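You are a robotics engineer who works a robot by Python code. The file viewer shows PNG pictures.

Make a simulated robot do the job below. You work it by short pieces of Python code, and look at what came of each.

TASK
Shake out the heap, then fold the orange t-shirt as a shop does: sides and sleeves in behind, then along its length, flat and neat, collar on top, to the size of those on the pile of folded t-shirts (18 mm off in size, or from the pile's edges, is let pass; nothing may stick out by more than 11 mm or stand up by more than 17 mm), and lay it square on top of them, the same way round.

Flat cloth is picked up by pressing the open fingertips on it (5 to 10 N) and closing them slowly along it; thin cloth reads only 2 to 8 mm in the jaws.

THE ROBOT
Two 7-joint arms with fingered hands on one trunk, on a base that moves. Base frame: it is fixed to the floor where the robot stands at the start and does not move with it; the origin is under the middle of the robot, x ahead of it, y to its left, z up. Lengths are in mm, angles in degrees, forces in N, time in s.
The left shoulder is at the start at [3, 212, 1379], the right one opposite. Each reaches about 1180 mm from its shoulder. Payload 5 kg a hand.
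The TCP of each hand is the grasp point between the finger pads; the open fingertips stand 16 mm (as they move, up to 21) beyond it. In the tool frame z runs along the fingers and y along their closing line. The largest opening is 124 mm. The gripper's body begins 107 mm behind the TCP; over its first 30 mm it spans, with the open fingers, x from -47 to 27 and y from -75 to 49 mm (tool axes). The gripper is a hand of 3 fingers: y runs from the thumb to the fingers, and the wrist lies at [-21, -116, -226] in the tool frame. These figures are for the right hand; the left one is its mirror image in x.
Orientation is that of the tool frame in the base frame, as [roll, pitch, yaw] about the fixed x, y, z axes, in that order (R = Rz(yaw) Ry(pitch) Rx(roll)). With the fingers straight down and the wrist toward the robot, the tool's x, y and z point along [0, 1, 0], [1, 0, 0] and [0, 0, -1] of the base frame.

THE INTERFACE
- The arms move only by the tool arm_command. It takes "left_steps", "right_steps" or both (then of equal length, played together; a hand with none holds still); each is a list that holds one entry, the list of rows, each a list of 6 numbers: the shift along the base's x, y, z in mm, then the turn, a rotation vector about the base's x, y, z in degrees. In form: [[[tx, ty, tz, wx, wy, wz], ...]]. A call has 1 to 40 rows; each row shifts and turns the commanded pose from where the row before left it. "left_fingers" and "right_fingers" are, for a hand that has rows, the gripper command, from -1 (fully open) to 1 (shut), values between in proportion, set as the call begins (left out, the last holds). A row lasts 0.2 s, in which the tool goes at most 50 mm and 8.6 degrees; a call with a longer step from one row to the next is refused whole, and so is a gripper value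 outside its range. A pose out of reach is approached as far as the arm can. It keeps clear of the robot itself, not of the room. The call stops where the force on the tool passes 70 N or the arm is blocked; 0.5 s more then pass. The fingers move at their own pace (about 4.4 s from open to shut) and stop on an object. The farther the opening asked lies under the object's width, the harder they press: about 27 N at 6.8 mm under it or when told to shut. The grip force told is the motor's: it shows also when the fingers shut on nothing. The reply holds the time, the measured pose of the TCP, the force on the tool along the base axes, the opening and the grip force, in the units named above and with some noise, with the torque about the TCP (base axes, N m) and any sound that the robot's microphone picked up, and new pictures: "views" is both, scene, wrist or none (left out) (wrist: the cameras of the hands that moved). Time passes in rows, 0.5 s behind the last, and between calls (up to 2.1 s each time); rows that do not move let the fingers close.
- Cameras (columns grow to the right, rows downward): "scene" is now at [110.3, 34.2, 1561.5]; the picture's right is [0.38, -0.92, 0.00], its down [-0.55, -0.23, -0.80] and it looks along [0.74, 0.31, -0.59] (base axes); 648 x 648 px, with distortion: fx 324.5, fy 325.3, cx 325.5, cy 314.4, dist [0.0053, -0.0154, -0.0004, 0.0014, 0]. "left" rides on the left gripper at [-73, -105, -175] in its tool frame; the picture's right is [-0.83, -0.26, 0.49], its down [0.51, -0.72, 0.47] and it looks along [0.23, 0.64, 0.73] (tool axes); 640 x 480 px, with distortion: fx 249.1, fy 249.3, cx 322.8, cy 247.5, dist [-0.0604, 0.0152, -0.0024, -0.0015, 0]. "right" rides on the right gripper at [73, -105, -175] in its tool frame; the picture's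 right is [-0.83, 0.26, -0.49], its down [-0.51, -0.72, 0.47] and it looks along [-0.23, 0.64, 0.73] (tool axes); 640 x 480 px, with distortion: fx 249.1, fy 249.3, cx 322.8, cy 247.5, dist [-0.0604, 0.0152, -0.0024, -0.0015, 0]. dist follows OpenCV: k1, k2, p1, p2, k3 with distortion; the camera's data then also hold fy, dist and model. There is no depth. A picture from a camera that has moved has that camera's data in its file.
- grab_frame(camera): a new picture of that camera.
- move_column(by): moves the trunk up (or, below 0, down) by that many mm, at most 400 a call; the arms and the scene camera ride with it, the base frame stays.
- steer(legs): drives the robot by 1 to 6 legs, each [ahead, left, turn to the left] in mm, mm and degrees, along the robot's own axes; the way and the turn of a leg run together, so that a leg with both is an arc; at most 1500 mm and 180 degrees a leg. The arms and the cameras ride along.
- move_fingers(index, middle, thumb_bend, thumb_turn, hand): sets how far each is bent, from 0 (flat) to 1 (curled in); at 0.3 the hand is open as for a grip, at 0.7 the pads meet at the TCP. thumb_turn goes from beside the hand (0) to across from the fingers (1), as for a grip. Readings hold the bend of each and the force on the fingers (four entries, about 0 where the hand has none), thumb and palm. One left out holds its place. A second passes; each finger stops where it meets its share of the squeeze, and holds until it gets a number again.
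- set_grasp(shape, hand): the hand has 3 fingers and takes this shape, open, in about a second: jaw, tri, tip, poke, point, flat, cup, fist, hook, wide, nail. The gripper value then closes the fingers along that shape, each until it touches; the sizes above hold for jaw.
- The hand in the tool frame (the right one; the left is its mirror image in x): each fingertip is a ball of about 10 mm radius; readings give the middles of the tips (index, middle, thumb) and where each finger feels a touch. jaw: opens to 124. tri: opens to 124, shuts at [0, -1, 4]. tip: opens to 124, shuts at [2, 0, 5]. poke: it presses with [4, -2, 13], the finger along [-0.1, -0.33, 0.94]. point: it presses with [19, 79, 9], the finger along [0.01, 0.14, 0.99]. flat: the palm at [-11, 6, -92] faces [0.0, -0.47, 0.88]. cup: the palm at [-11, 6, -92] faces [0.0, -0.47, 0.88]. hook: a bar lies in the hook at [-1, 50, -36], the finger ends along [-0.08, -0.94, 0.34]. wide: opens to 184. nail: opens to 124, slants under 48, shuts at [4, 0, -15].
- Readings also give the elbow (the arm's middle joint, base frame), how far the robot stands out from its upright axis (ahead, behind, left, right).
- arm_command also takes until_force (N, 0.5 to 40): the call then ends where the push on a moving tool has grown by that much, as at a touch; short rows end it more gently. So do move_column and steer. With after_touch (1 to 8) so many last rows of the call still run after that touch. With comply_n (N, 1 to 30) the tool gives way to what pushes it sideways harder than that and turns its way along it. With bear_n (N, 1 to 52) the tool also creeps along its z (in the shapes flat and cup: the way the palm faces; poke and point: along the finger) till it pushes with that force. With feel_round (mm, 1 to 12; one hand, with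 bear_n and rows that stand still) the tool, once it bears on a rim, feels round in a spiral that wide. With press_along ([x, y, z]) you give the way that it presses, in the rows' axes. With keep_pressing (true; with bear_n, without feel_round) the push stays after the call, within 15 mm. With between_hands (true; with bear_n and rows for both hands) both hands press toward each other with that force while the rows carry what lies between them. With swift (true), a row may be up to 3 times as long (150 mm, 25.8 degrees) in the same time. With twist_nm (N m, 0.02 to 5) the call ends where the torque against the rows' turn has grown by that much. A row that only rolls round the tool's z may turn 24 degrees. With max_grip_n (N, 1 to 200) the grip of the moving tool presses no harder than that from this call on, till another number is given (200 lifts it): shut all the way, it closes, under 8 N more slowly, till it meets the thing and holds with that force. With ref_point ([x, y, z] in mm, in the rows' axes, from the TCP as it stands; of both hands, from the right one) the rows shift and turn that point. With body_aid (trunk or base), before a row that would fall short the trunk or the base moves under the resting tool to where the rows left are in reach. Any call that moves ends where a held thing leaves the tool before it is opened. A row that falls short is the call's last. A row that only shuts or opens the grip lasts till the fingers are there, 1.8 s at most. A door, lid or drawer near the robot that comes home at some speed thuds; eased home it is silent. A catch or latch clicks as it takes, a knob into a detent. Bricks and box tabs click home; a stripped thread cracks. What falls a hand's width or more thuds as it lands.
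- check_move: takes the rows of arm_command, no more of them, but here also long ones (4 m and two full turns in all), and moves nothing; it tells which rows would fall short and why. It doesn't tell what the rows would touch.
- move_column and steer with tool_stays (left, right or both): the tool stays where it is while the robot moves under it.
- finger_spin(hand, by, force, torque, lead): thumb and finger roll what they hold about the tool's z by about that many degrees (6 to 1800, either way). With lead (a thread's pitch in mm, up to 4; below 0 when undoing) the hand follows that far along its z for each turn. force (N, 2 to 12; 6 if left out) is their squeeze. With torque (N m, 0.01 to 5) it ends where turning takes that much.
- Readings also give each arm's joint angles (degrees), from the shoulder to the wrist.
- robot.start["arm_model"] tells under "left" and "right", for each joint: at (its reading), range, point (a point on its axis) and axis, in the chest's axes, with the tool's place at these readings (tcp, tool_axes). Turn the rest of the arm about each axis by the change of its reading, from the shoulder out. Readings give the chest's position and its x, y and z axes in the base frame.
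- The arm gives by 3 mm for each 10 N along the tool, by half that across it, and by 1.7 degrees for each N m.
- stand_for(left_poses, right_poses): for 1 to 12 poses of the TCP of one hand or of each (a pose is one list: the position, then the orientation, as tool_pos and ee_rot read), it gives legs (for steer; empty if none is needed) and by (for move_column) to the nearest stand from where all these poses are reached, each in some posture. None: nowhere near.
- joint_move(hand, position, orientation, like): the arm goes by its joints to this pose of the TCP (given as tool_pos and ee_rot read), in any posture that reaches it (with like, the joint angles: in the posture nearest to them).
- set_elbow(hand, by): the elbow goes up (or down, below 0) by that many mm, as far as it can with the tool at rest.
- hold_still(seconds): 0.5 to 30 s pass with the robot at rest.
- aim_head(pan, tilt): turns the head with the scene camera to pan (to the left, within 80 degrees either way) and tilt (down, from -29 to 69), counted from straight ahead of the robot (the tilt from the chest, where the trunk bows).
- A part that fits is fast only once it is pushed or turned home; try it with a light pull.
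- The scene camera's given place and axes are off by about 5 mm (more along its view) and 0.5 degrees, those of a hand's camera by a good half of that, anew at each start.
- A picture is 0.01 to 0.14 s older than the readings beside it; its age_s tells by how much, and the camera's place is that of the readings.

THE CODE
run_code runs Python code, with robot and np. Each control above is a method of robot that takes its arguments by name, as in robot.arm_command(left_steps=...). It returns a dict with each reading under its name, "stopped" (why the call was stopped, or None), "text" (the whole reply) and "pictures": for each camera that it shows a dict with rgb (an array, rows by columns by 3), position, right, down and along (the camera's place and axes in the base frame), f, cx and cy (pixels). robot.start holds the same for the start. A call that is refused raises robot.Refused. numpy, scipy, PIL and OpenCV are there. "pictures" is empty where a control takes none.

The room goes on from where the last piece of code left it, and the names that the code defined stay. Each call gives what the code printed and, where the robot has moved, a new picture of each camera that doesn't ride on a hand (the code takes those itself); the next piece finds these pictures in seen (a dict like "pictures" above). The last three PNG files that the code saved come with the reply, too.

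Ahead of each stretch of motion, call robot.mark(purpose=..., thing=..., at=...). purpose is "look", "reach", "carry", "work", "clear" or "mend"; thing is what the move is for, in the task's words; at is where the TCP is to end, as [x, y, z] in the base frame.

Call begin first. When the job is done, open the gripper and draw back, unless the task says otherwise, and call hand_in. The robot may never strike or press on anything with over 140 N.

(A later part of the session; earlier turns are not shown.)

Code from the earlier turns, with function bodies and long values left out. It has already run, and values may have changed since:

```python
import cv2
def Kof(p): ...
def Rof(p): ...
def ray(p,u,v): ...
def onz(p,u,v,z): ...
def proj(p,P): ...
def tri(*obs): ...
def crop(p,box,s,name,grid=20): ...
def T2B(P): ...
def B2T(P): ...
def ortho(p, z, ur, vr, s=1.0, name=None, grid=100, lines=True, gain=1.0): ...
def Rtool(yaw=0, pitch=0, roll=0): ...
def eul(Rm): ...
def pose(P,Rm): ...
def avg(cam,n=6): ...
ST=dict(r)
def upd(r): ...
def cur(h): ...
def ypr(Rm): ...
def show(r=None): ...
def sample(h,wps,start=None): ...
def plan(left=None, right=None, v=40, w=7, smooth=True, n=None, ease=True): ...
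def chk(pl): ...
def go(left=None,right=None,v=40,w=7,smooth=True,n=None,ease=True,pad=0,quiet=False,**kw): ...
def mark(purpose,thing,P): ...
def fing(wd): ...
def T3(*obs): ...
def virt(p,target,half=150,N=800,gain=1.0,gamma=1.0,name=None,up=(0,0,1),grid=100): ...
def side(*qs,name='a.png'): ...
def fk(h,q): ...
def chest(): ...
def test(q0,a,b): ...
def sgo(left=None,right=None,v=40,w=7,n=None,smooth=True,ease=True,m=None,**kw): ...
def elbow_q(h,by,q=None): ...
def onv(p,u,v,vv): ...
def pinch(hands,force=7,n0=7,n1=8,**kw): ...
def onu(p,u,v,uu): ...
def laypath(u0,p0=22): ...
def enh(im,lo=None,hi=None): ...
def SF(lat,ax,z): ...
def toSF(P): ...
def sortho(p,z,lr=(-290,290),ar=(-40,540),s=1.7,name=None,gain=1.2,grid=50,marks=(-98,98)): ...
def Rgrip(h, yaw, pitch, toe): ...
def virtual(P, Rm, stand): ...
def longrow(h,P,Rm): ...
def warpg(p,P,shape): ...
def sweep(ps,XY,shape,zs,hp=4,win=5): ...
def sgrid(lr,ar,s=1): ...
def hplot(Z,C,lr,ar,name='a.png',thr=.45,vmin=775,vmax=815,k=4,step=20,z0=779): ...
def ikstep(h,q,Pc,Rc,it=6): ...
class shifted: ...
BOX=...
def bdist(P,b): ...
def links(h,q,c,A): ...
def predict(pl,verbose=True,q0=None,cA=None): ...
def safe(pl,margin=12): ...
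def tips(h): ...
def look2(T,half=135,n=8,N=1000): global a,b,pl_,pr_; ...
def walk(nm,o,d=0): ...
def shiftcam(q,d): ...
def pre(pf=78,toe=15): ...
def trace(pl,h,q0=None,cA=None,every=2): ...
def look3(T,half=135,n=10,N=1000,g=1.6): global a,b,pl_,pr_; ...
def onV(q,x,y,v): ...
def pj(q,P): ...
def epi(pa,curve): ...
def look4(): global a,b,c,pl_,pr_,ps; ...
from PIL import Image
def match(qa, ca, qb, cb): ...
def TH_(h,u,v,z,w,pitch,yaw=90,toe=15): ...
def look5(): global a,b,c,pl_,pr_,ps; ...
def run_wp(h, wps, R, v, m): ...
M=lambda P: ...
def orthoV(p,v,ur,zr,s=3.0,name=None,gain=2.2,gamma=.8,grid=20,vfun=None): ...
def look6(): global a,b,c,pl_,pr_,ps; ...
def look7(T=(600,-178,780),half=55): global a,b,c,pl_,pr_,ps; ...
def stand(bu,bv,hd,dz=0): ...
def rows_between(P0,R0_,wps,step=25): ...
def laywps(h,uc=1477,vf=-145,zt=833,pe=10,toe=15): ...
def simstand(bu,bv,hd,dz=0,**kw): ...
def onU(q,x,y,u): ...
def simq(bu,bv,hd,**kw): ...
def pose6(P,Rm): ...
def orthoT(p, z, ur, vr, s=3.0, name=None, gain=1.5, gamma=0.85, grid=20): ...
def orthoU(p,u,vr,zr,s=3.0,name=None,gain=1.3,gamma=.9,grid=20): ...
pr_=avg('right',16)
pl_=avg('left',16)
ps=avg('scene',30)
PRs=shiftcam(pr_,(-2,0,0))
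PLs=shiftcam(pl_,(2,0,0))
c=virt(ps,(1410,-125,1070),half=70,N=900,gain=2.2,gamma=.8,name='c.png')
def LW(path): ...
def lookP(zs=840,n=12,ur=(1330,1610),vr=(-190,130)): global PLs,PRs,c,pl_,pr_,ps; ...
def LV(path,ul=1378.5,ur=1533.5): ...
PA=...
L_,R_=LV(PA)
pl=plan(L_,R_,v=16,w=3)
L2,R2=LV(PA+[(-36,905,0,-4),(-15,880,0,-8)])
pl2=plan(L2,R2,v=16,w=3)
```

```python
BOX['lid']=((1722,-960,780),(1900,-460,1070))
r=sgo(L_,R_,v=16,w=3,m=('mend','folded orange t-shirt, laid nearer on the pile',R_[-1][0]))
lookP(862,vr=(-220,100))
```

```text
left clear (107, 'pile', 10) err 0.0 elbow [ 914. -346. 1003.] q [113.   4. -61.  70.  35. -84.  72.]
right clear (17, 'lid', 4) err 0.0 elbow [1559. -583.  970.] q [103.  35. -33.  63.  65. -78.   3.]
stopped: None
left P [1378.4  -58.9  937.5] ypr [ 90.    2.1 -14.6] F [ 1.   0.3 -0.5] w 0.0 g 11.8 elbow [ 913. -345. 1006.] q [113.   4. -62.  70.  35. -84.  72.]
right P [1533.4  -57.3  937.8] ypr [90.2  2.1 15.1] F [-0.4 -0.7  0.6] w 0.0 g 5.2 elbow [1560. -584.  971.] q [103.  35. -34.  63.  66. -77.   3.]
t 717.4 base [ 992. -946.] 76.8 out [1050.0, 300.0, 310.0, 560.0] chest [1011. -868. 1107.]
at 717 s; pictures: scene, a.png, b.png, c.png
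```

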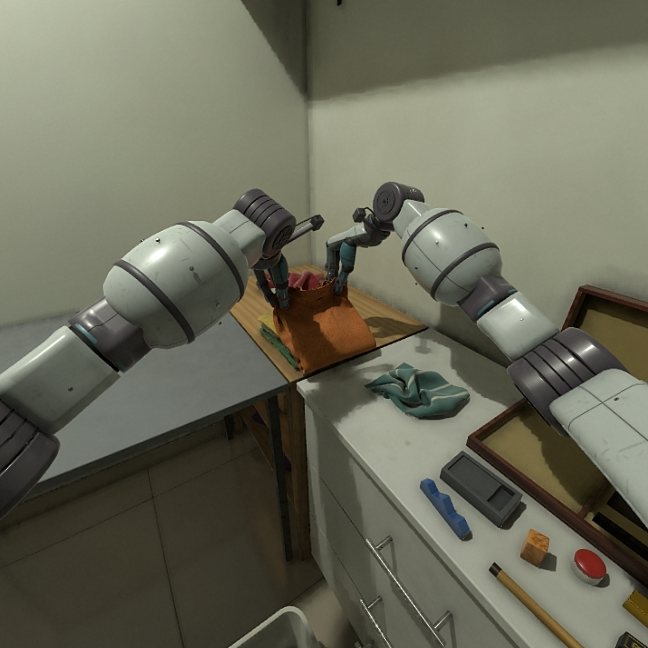

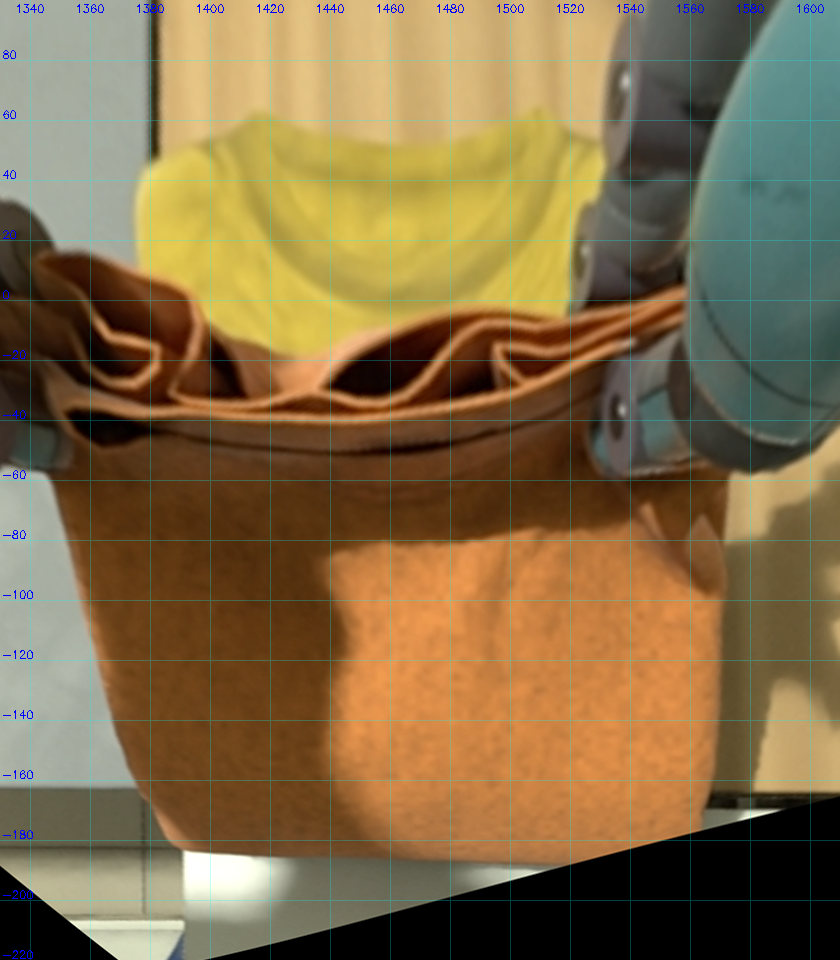

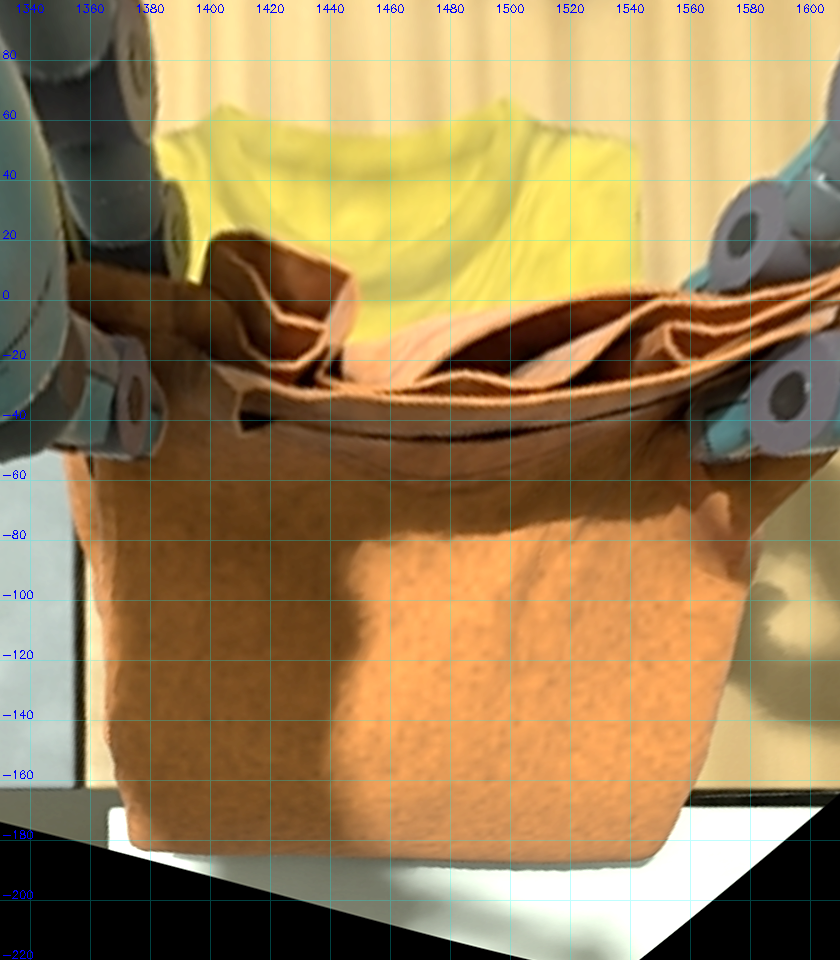

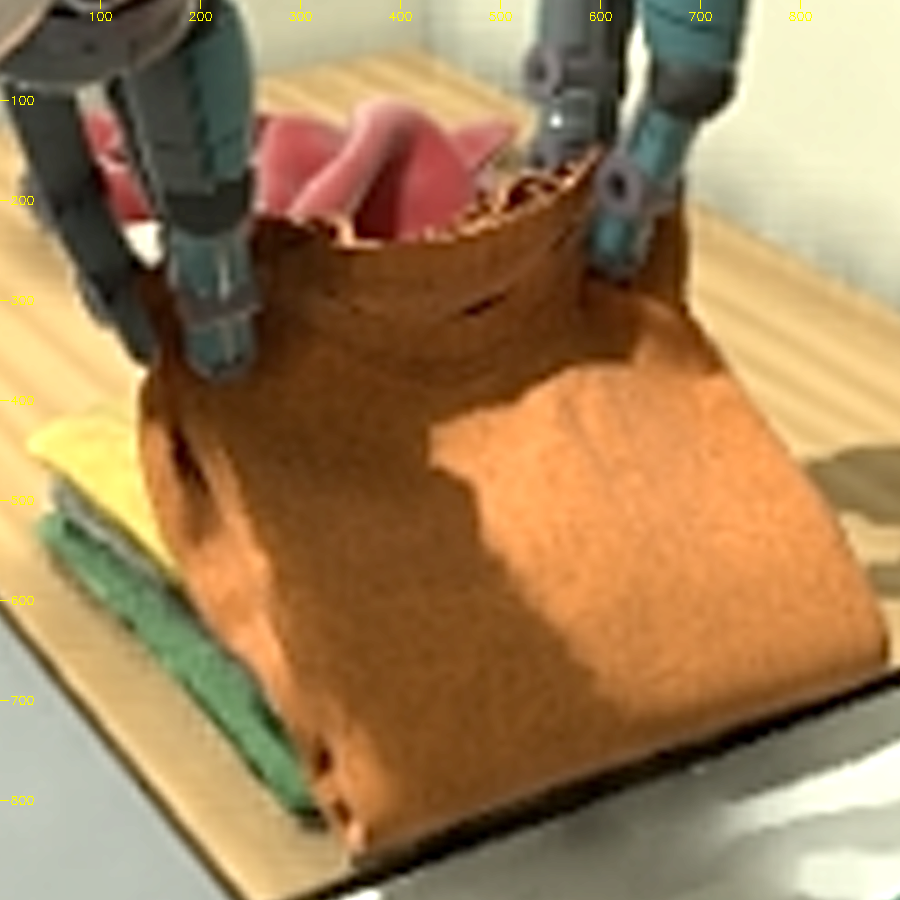

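```python
L_,R_=LV([(-35,908,0,3),(-14,883,0,4)])
r=sgo(L_,R_,v=12,w=3,m=('carry','folded orange t-shirt onto the pile',R_[-1][0]))
lookP(862,vr=(-200,110))
print(tips('left'),tips('right'))
```

```text
left clear (105, 'pile', 10) err 0.0 elbow [ 920. -351.  987.] q [111.   3. -63.  63.  32. -75.  70.]
right clear (55, 'clutter', 2) err 0.0 elbow [1534. -562.  960.] q [103.  31. -34.  55.  64. -70.  -3.]
stopped: None
left P [1378.6  -14.4  882.9] ypr [ 89.9   3.8 -15.1] F [ 1.  -0.2 -0.5] w 0.0 g 11.9 elbow [ 922. -352.  985.] q [110.   3. -62.  63.  32. -76.  70.]
right P [1534.2  -14.2  883.7] ypr [89.8  4.  15. ] F [-0.7 -0.3  0.9] w 0.0 g 5.6 elbow [1533. -562.  960.] q [103.  31. -34.  54.  64. -70.  -2.]
t 719.5 base [ 992. -946.] 76.8 out [1090.0, 300.0, 300.0, 540.0] chest [1011. -869. 1107.]
[[1389.3   -8.4  879.6]
 [1365.3  -10.1  874.4]
 [1379.6  -28.8  876.5]] [[1524.6   -8.6  880.2]
 [1547.8   -9.6  873.8]
 [1533.   -31.9  876.8]]
at 728 s; pictures: scene, a.png, b.png, c.png
```

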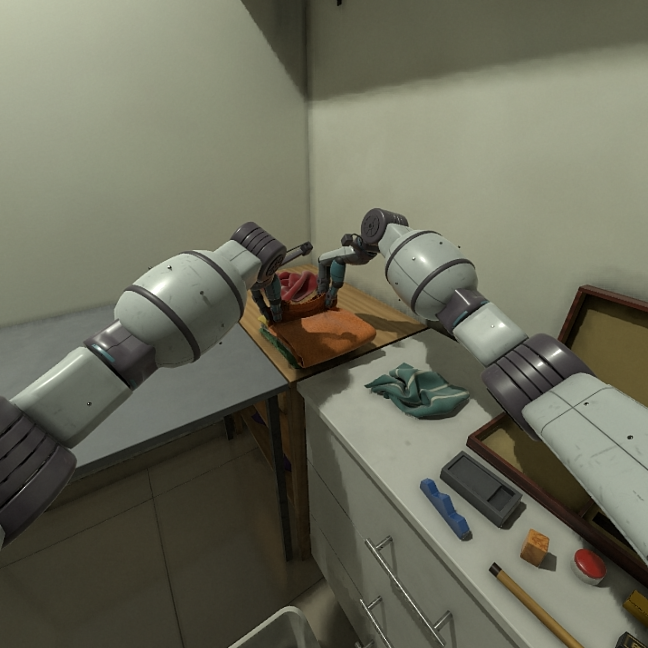

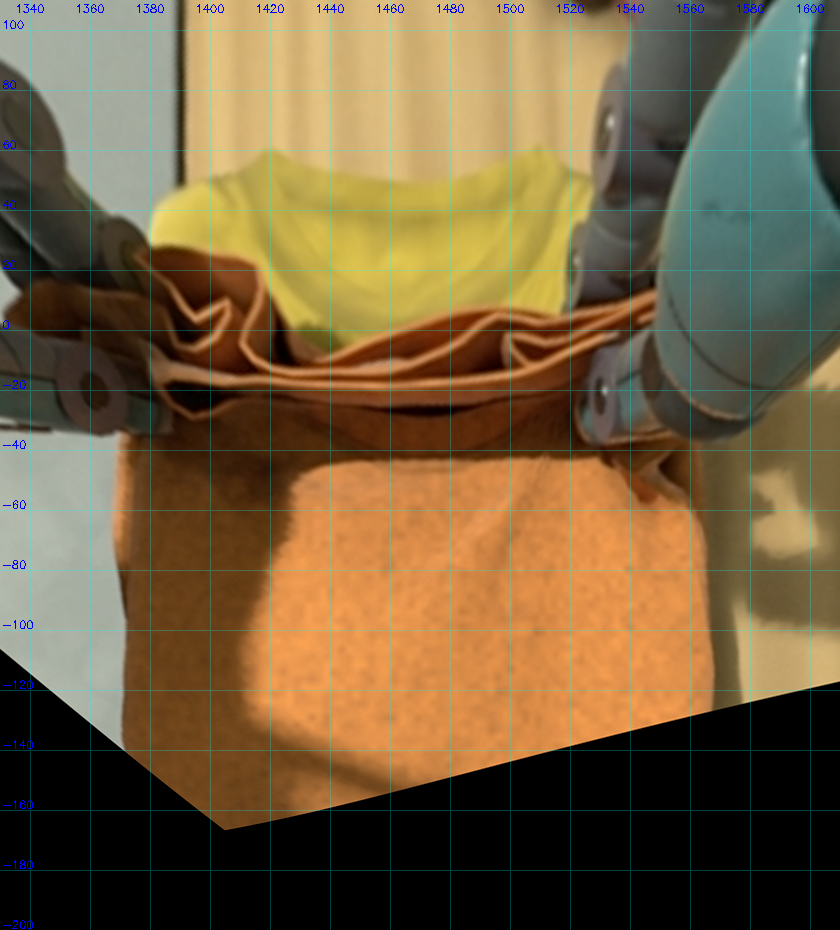

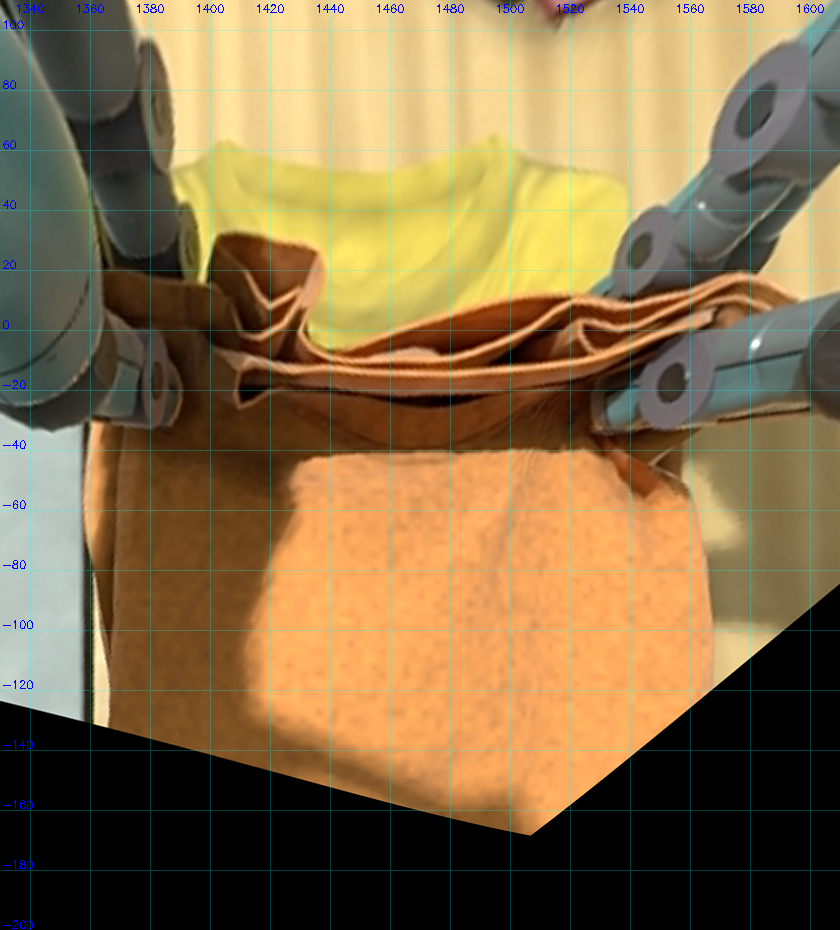

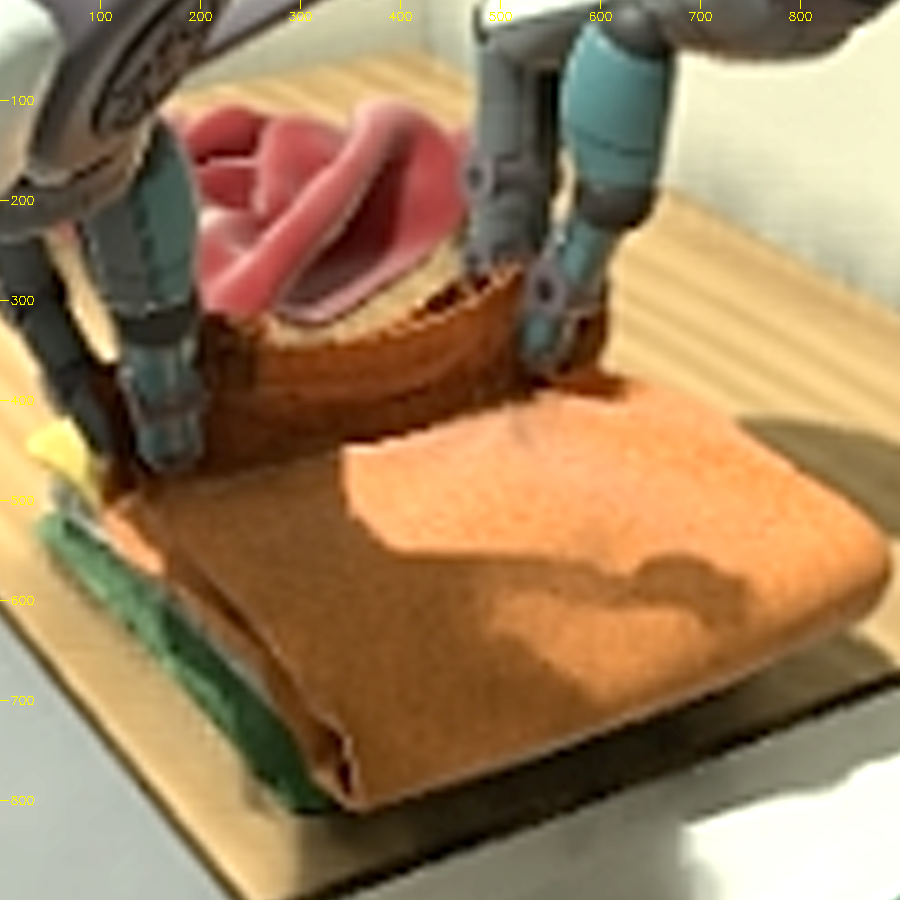

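```python
for z in (815,825,835,845,855):
    print(z,[B2T(onz(c,x,y,z)).round()[:2].tolist() for x,y in [(362,808),(338,732),(620,715),(870,615),(888,555)]])
```

```text
815 [[1365.0, -174.0], [1378.0, -135.0], [1462.0, -174.0], [1572.0, -168.0], [1604.0, -140.0]]
825 [[1359.0, -185.0], [1372.0, -147.0], [1454.0, -185.0], [1561.0, -180.0], [1592.0, -153.0]]
835 [[1353.0, -197.0], [1365.0, -160.0], [1445.0, -197.0], [1550.0, -192.0], [1580.0, -165.0]]
845 [[1346.0, -209.0], [1358.0, -172.0], [1437.0, -209.0], [1539.0, -204.0], [1569.0, -177.0]]
855 [[1340.0, -220.0], [1352.0, -185.0], [1428.0, -220.0], [1528.0, -215.0], [1557.0, -190.0]]
at 728 s; pictures: none, as the robot has not moved
```

```python
L_,R_=LV([(-1,883,0,4)])
r=sgo(L_,R_,v=6,w=3,m=('carry','folded orange t-shirt onto the pile',R_[-1][0]),quiet=True)
mark('clear','collar end of the orange t-shirt',R_[-1][0])
upd(robot.move_fingers(index=0.3,middle=0.3,hand='right'))
r=robot.move_fingers(index=0.3,middle=0.3,hand='left');upd(r)
r=robot.hold_still(seconds=1.5);show(r)
print(ST['left_bend'],ST['right_bend'],tips('left'),tips('right'))
lookP(858,vr=(-180,130))
```

```text
left clear (106, 'pile', 10) err 0.0 elbow [ 929. -353.  990.] q [111.   2. -62.  60.  32. -74.  68.]
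right clear (57, 'clutter', 2) err 0.0 elbow [1523. -549.  969.] q [105.  29. -34.  51.  64. -70.  -4.]
stopped: None
left P [ 1.3788e+03 -5.0000e-01  8.8320e+02] ypr [ 89.9   3.8 -15.1] F [ 1.   0.1 -0.5] w 15.0 g 0.0 elbow [ 927. -351.  993.] q [112.   2. -63.  60.  33. -74.  69.]
right P [ 1.5333e+03 -1.0000e+00  8.8270e+02] ypr [89.7  4.1 15. ] F [-0.6 -0.3  0.5] w 30.8 g 0.1 elbow [1523. -549.  967.] q [104.  29. -34.  51.  64. -70.  -4.]
t 736.2 base [ 992. -946.] 76.8 out [1140.0, 300.0, 290.0, 530.0] chest [1012. -868. 1106.]
[0.5, 0.36, 0.78, 1.0] [0.45, 0.3, 0.75, 1.0] [[1388.1   31.8  877.4]
 [1365.9   62.   876.2]
 [1379.5    2.3  884.4]] [[1523.9   40.5  878.3]
 [1546.1   70.9  879.5]
 [1532.9   -5.9  881.3]]
at 739 s; pictures: scene, a.png, b.png, c.png
```

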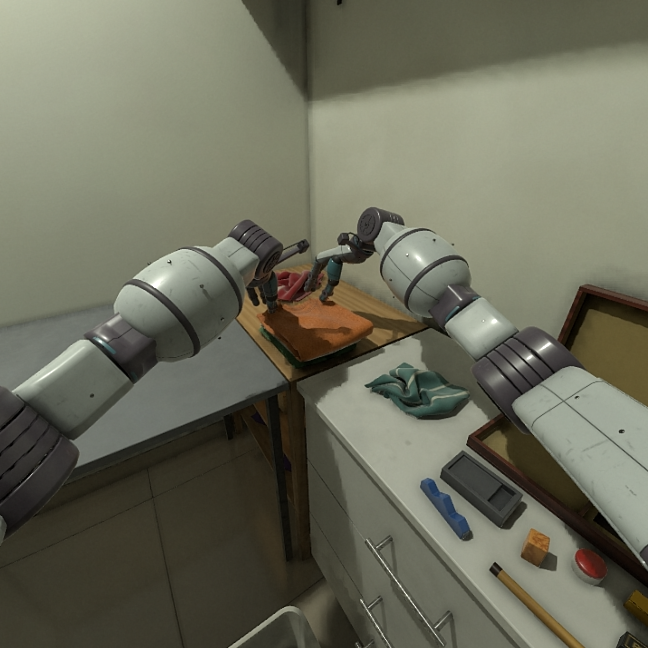

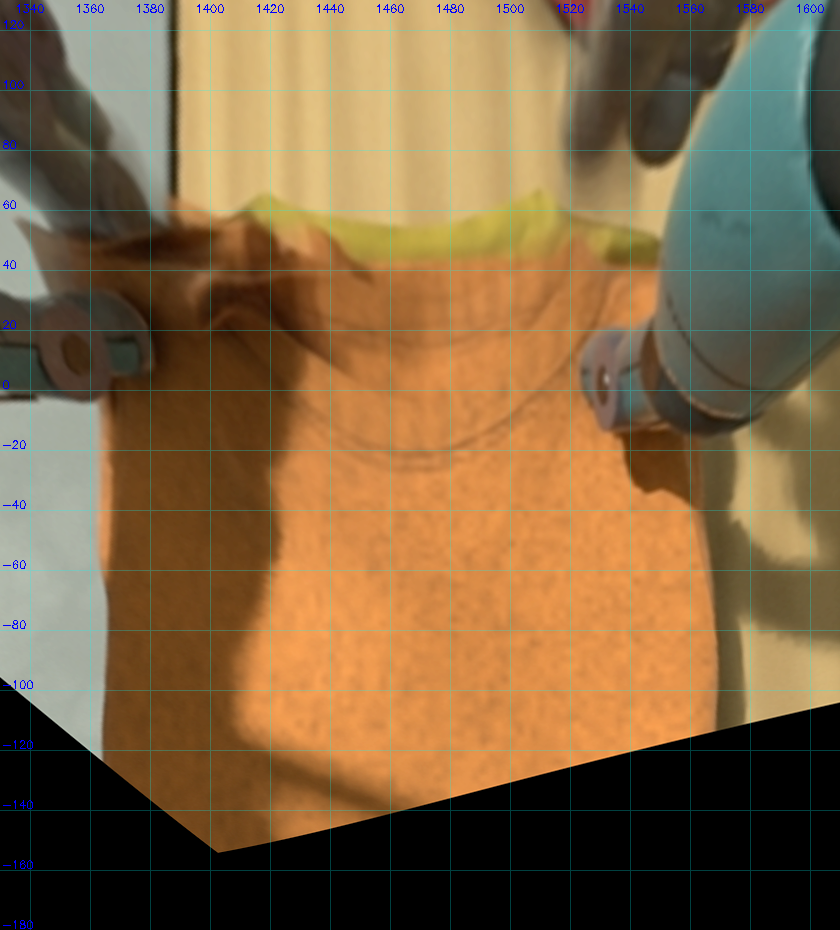

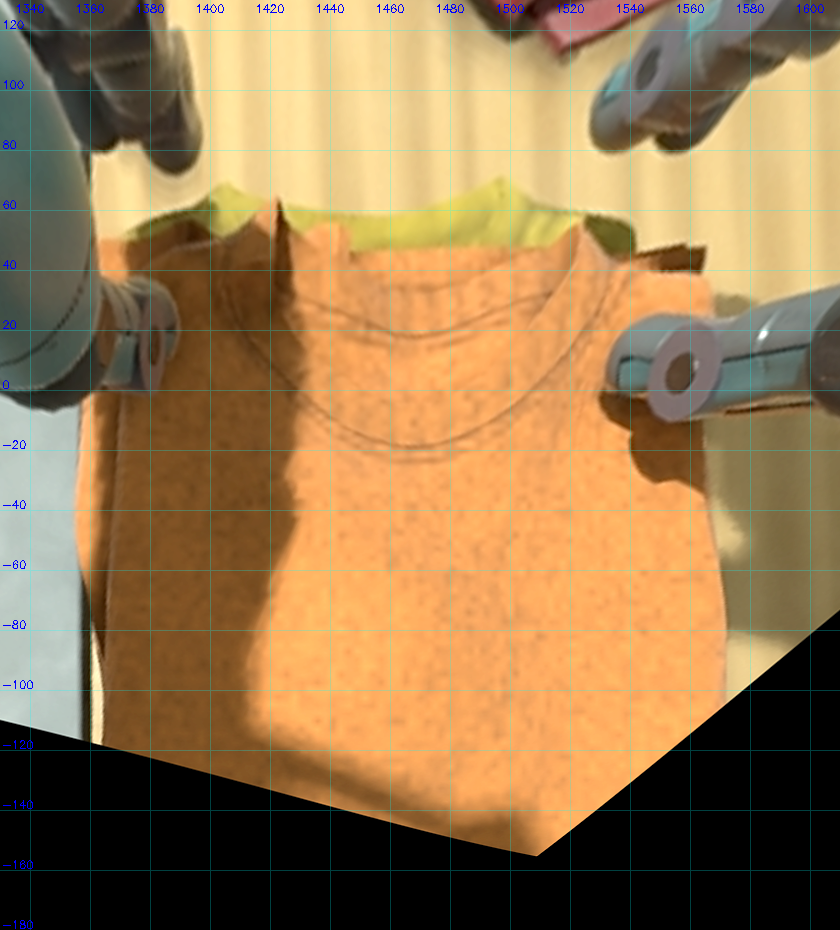

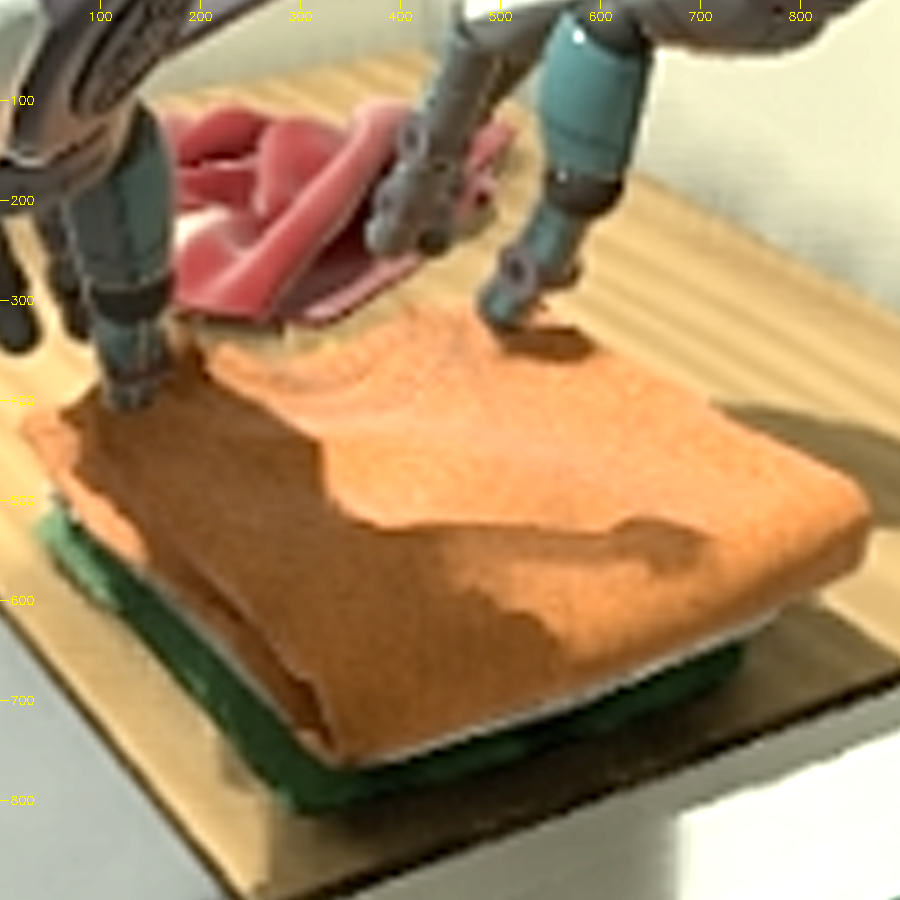

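```python
lookP(858,n=20,vr=(-180,130))
r=robot.grab_frame(camera='left');upd(r);print(ST['left_bend'],ST['right_bend'],tips('left'),tips('right'))
PR6,PL6,PS6=PRs,PLs,ps
a=virt(PRs,(1415,30,860),half=75,N=900,gain=2.4,gamma=.8,name='a.png',up=(0,1,0))
b=virt(PLs,(1415,30,860),half=75,N=900,gain=2.4,gamma=.8,name='b.png',up=(0,1,0))
c=virt(ps,(1400,10,860),half=90,N=900,gain=2.4,gamma=.8,name='c.png')
```

```text
[0.5, 0.36, 0.78, 1.0] [0.45, 0.3, 0.75, 1.0] [[1388.1   31.8  877.4]
 [1365.9   62.   876.2]
 [1379.5    2.3  884.4]] [[1523.9   40.5  878.3]
 [1546.1   70.9  879.5]
 [1532.9   -5.9  881.3]]
at 739 s; pictures: a.png, b.png, c.png
```

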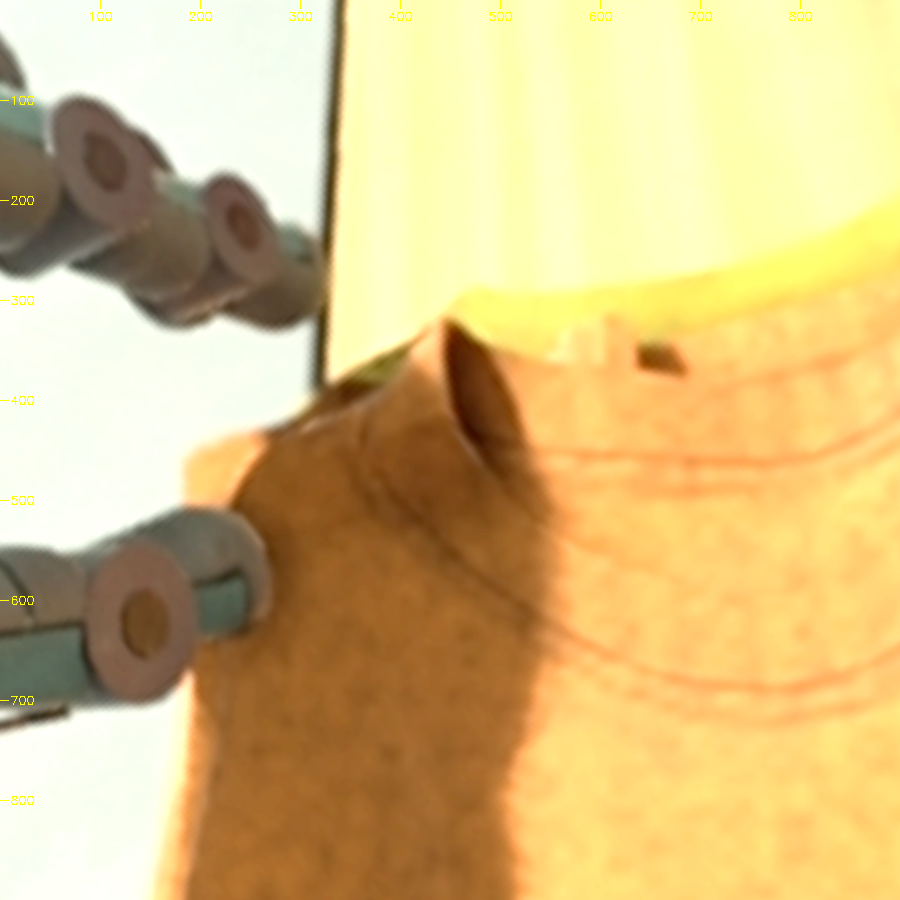

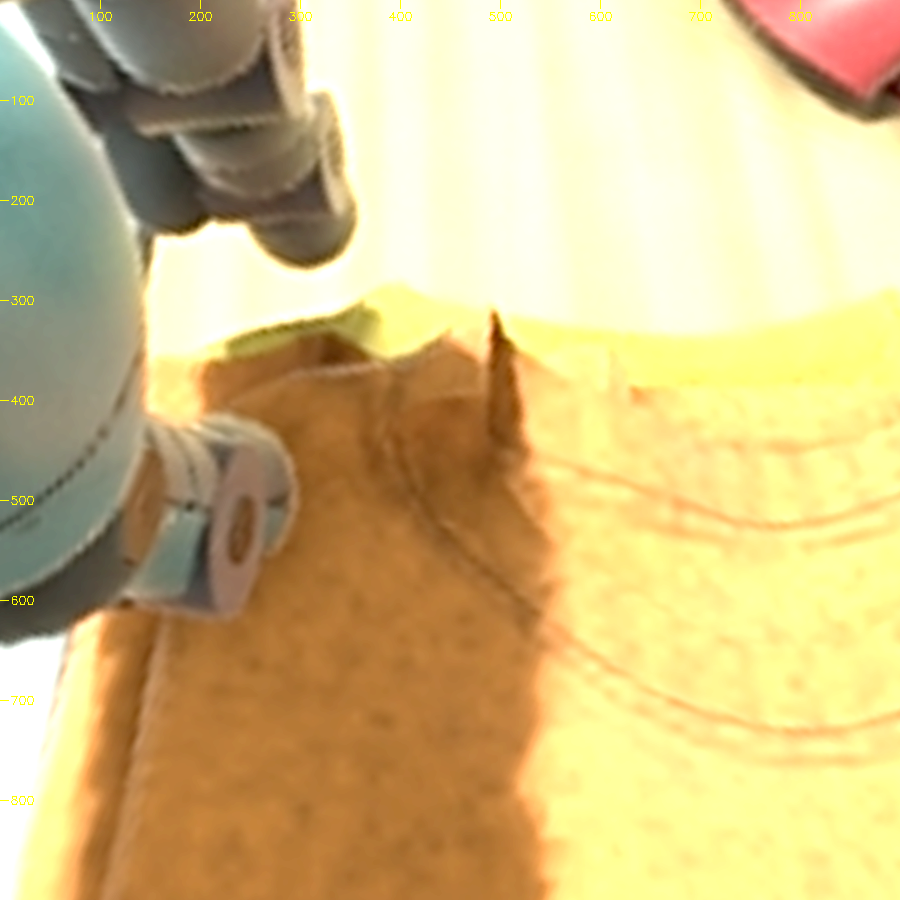

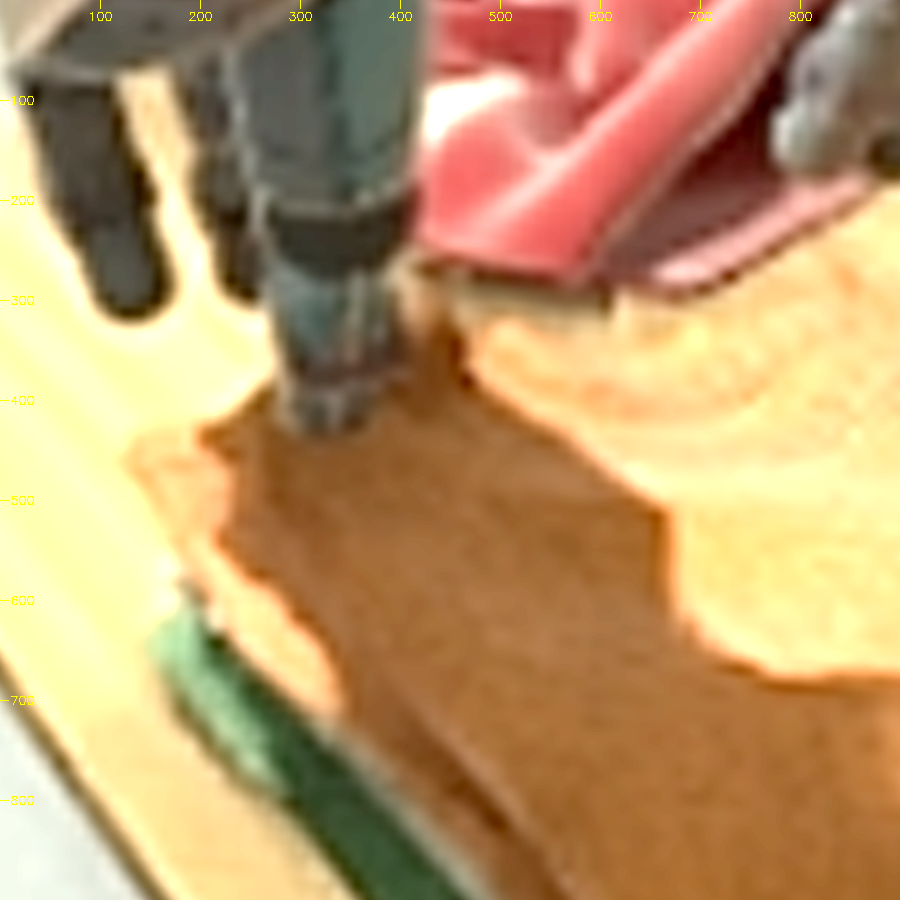

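```python
print('L collar tip',T3((a,447,320),(b,494,312)))
print('band outer',T3((a,365,408),(b,390,366)))
print('hem bit',T3((a,625,318),(b,612,352)))
print('yellow L tip',T3((a,470,290),(b,397,285)))
print('hem corner',T3((a,188,455),(c,125,458)))
```

```text
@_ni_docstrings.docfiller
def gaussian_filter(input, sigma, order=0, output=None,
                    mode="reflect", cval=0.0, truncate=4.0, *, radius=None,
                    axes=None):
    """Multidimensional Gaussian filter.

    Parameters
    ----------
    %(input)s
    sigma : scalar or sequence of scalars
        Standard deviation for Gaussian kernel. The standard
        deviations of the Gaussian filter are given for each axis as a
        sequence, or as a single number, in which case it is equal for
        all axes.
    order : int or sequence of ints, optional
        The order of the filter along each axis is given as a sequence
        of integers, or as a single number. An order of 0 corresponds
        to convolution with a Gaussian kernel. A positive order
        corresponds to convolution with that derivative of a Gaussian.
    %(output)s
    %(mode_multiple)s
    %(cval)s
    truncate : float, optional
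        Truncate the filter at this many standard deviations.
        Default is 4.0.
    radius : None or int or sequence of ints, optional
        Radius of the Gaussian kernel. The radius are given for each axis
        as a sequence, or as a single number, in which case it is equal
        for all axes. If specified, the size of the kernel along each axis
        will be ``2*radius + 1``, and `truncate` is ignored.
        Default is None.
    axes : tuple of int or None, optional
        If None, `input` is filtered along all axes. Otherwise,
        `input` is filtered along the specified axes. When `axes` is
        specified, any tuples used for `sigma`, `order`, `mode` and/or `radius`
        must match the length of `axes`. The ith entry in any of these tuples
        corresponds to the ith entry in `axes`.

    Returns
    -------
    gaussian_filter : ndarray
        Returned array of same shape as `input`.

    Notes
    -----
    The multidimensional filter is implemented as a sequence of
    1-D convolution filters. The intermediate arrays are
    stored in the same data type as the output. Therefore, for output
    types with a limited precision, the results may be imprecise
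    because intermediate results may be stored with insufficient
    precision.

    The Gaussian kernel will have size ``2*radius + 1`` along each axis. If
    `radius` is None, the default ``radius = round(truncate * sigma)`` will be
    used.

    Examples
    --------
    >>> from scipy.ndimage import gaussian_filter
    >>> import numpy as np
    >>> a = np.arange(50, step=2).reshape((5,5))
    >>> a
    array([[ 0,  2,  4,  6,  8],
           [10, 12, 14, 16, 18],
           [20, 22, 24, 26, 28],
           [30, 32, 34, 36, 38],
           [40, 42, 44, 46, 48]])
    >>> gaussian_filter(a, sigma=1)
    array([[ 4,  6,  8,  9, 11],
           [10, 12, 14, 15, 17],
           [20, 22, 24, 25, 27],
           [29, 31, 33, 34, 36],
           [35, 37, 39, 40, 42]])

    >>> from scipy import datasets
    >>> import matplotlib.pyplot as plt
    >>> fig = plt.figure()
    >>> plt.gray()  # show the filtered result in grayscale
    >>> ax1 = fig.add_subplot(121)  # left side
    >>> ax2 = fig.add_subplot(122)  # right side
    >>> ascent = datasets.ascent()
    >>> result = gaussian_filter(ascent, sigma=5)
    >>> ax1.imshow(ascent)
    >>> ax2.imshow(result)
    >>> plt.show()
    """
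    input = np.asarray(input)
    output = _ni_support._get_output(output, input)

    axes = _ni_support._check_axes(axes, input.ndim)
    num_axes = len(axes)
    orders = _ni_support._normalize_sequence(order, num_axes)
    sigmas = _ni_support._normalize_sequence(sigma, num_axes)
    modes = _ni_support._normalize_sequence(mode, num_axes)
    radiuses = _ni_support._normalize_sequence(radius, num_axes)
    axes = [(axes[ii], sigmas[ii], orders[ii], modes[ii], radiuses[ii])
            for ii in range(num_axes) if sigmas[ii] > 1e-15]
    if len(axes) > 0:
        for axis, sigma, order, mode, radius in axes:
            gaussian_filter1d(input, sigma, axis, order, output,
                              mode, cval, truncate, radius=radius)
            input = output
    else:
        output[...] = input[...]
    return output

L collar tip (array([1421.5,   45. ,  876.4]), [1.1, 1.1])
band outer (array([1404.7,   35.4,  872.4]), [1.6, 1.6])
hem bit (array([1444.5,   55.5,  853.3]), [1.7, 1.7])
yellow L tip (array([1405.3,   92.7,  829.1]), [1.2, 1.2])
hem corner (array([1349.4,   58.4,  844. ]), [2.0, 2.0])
at 739 s; pictures: none, as the robot has not moved
```

```python
def hmap(pa,pb,ur=(1340,1590),vr=(-160,110),zr=(820,892),name='a.png',thr=.35,z0=843,hp=4,win=5,k=3,step=15):
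    H=int(vr[1]-vr[0]);W=int(ur[1]-ur[0])
    U,V=np.meshgrid(ur[0]+np.arange(W)+.5,vr[1]-np.arange(H)-.5)
    Z,Cc=sweep([pa,pb],np.c_[U.ravel(),V.ravel()],(H,W),np.arange(zr[0],zr[1],1.),hp,win)
    im=cv2.applyColorMap(np.clip((Z-830)/(885-830)*255,0,255).astype(np.uint8),cv2.COLORMAP_TURBO)[...,::-1].copy();im[Cc<thr]=40
    im=np.ascontiguousarray(im.repeat(k,0).repeat(k,1))
    for i in range(step//2,H,step):
        for j in range(step//2,W,step):
            m=Cc[i-4:i+5,j-4:j+5]>thr
            if m.sum()>25: cv2.putText(im,str(int(np.median(Z[i-4:i+5,j-4:j+5][m])-z0)),(j*k-8,i*k+4),0,.42,(0,0,0),1)
    for i in range(0,H,20): cv2.putText(im,str(int(vr[1]-i)),(0,i*k+4),0,.38,(255,255,255),1)
    for j in range(20,W,20): cv2.putText(im,str(int(ur[0]+j)),(j*k-14,10),0,.38,(255,255,255),1)
    Image.fromarray(im).save(name);return Z,Cc
def align(pa,pb,T,dv=np.arange(-6,6.1,1)):
    # best relative v shift of the two hand cameras
    U,V=np.meshgrid(T[0]+np.arange(-35,35)+.5,T[1]-np.arange(-35,35)-.5);out=[]
    for d in dv:
        Z,Cc=sweep([shiftcam(pa,(0,d/2,0)),shiftcam(pb,(0,-d/2,0))],np.c_[U.ravel(),V.ravel()],U.shape,np.arange(840,885,2.));out.append(Cc.mean())
    print(np.round(out,2));return dv[int(np.argmax(out))]
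d=align(PRs,PLs,(1475,-30));print(d)
Z,Cc=hmap(shiftcam(PRs,(0,d/2,0)),shiftcam(PLs,(0,-d/2,0)))
a=virt(PRs,(1520,30,855),half=75,N=900,gain=1.5,gamma=.9,name='b.png',up=(0,1,0))
b=virt(PLs,(1520,30,855),half=75,N=900,gain=1.3,gamma=.9,name='c.png',up=(0,1,0))
```

```text
[0.25 0.24 0.24 0.24 0.25 0.26 0.31 0.44 0.68 0.82 0.71 0.46 0.34]
3.0
at 739 s; pictures: a.png, b.png, c.png
```

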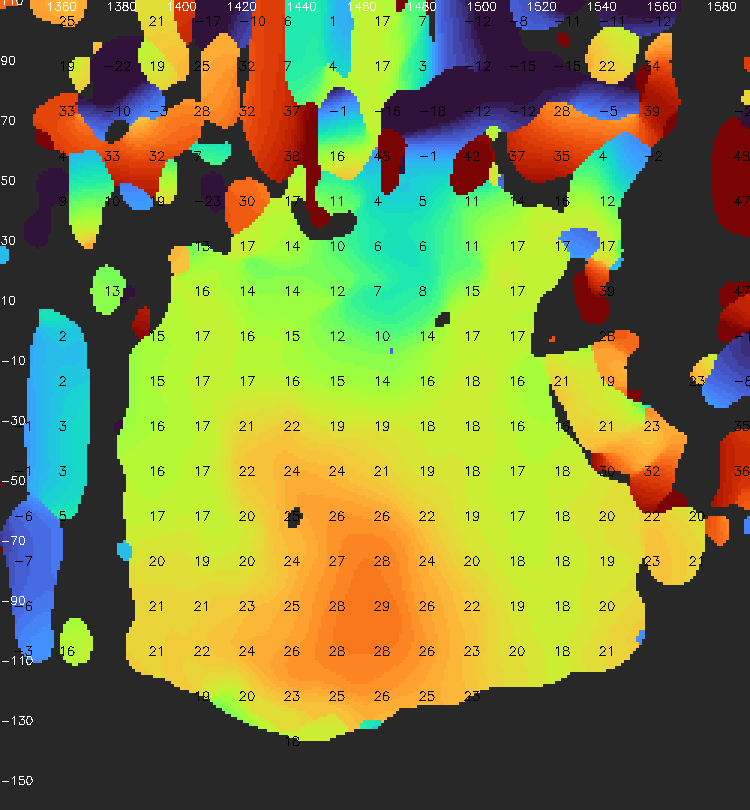

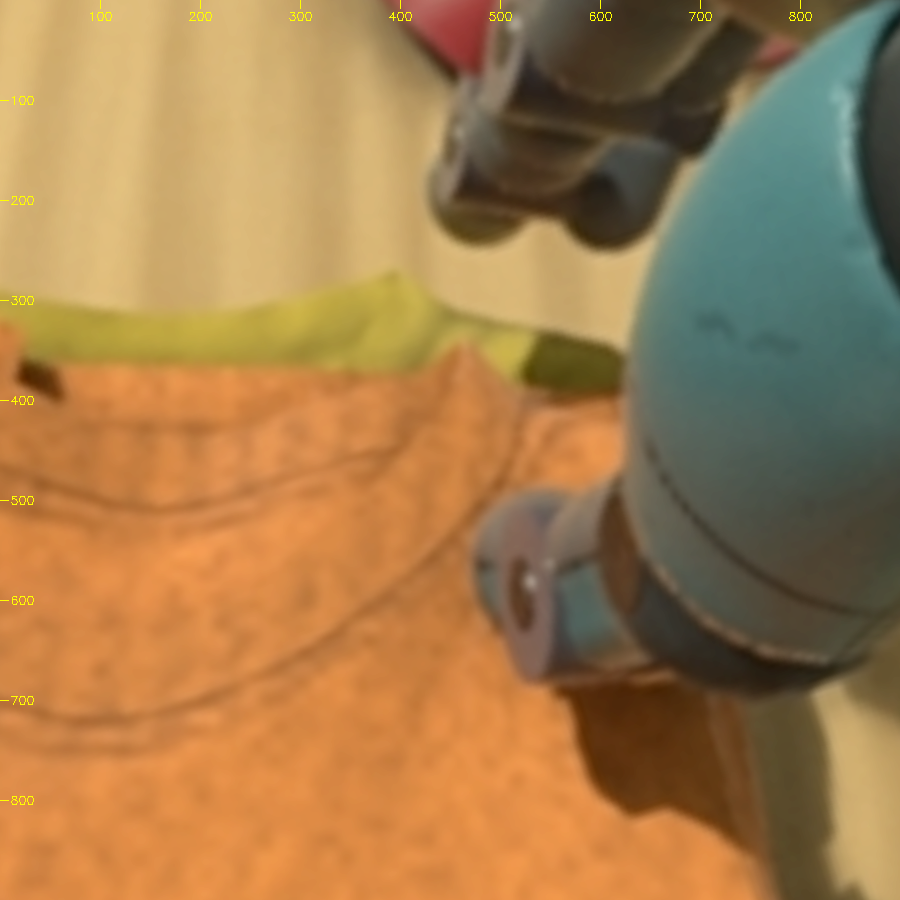

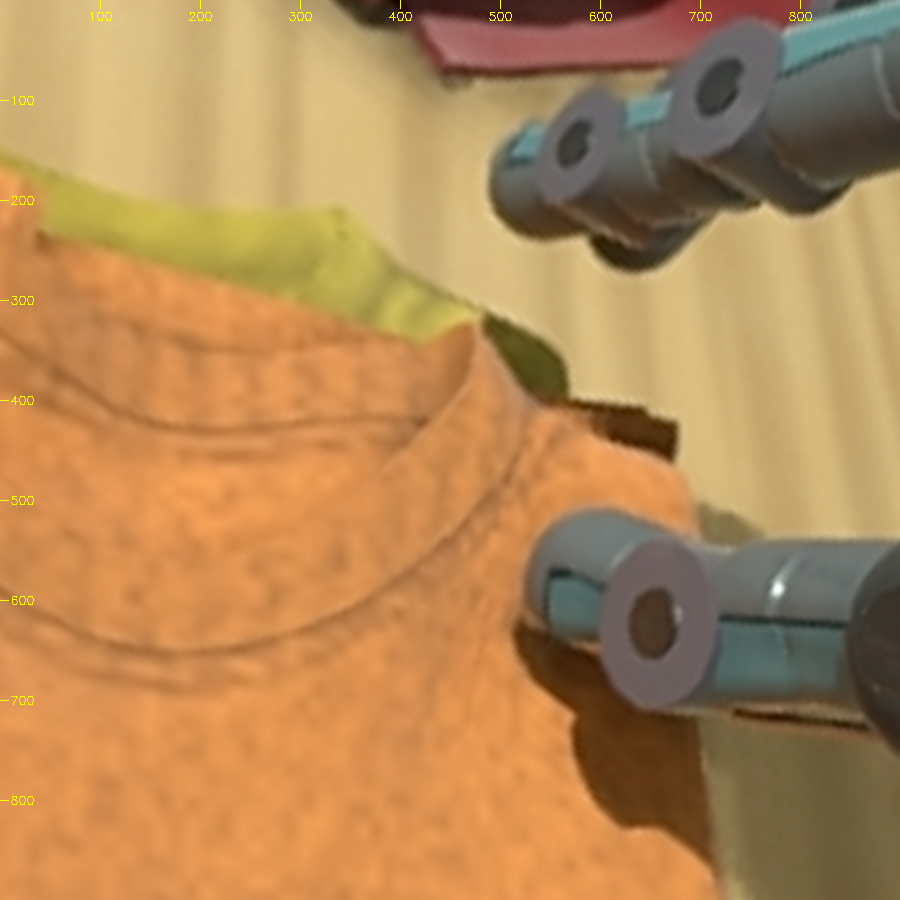

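```python
Rr_=Rgrip('right',90,4,15);Rl_=Rgrip('left',90,4,15)
L_=[((1372,0,905),Rl_),((1280,0,925),Rl_)]
R_=[((1528,2,905),Rr_),((1441,48,912),Rr_)]
r=sgo(L_,R_,v=22,w=4,m=('reach','inner corner of the hem flap',(1441,50,868)))
r=robot.set_grasp(shape='poke',hand='right');show(r)
print(ST['right_bend'],ST['right_fingertips'],tips('right'))
lookP(852,vr=(-180,130),ur=(1310,1590))
print(ST['right_bend'])
```

```text
left clear (115, 'pile', 10) err 0.0 elbow [ 834. -337.  991.] q [111.  13. -60.  73.  36. -79.  67.]
right clear (67, 'clutter', 2) err 0.0 elbow [1474. -505.  991.] q [109.  22. -37.  48.  60. -69.   1.]
stopped: None
left P [ 1.2799e+03 -4.0000e-01  9.2510e+02] ypr [ 90.4   4.5 -15. ] F [ 1.1  0.2 -0.8] w 52.6 g 0.1 elbow [ 835. -338.  989.] q [110.  13. -60.  74.  35. -79.  67.]
right P [1441.7   48.   910.8] ypr [90.3  3.7 14.7] F [-0.4 -0.3  0.8] w 60.4 g 0.1 elbow [1473. -505.  994.] q [109.  22. -38.  47.  60. -69.   1.]
t 740.9 base [ 992. -946.] 76.8 out [1170.0, 300.0, 390.0, 460.0] chest [1012. -869. 1107.]
stopped: None
left P [ 1.2796e+03 -2.0000e-01  9.2500e+02] ypr [ 90.4   4.4 -14.9] F [ 0.9  0.5 -0.4] w 52.6 g 0.1 elbow [ 835. -338.  989.] q [110.  13. -60.  74.  35. -80.  67.]
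right P [1441.5   47.9  911. ] ypr [90.3  3.8 14.7] F [-0.4 -0.4  0.7] w 0.0 g 0.0 elbow [1473. -505.  993.] q [109.  22. -38.  47.  60. -69.   1.]
t 742.5 base [ 992. -946.] 76.8 out [1130.0, 300.0, 390.0, 460.0] chest [1011. -869. 1107.]
[0.72, 0.9, 1.0, 0.82] [[6.1, -4.6, 3.0], [-12.9, -2.9, -51.3], [23.5, 3.8, -44.5]] [[1434.9   43.4  909.4]
 [1467.1   42.1  957. ]
 [1430.1   48.4  960.2]]
[0.72, 0.9, 1.0, 0.82]
at 742 s; pictures: scene, a.png, b.png, c.png
```

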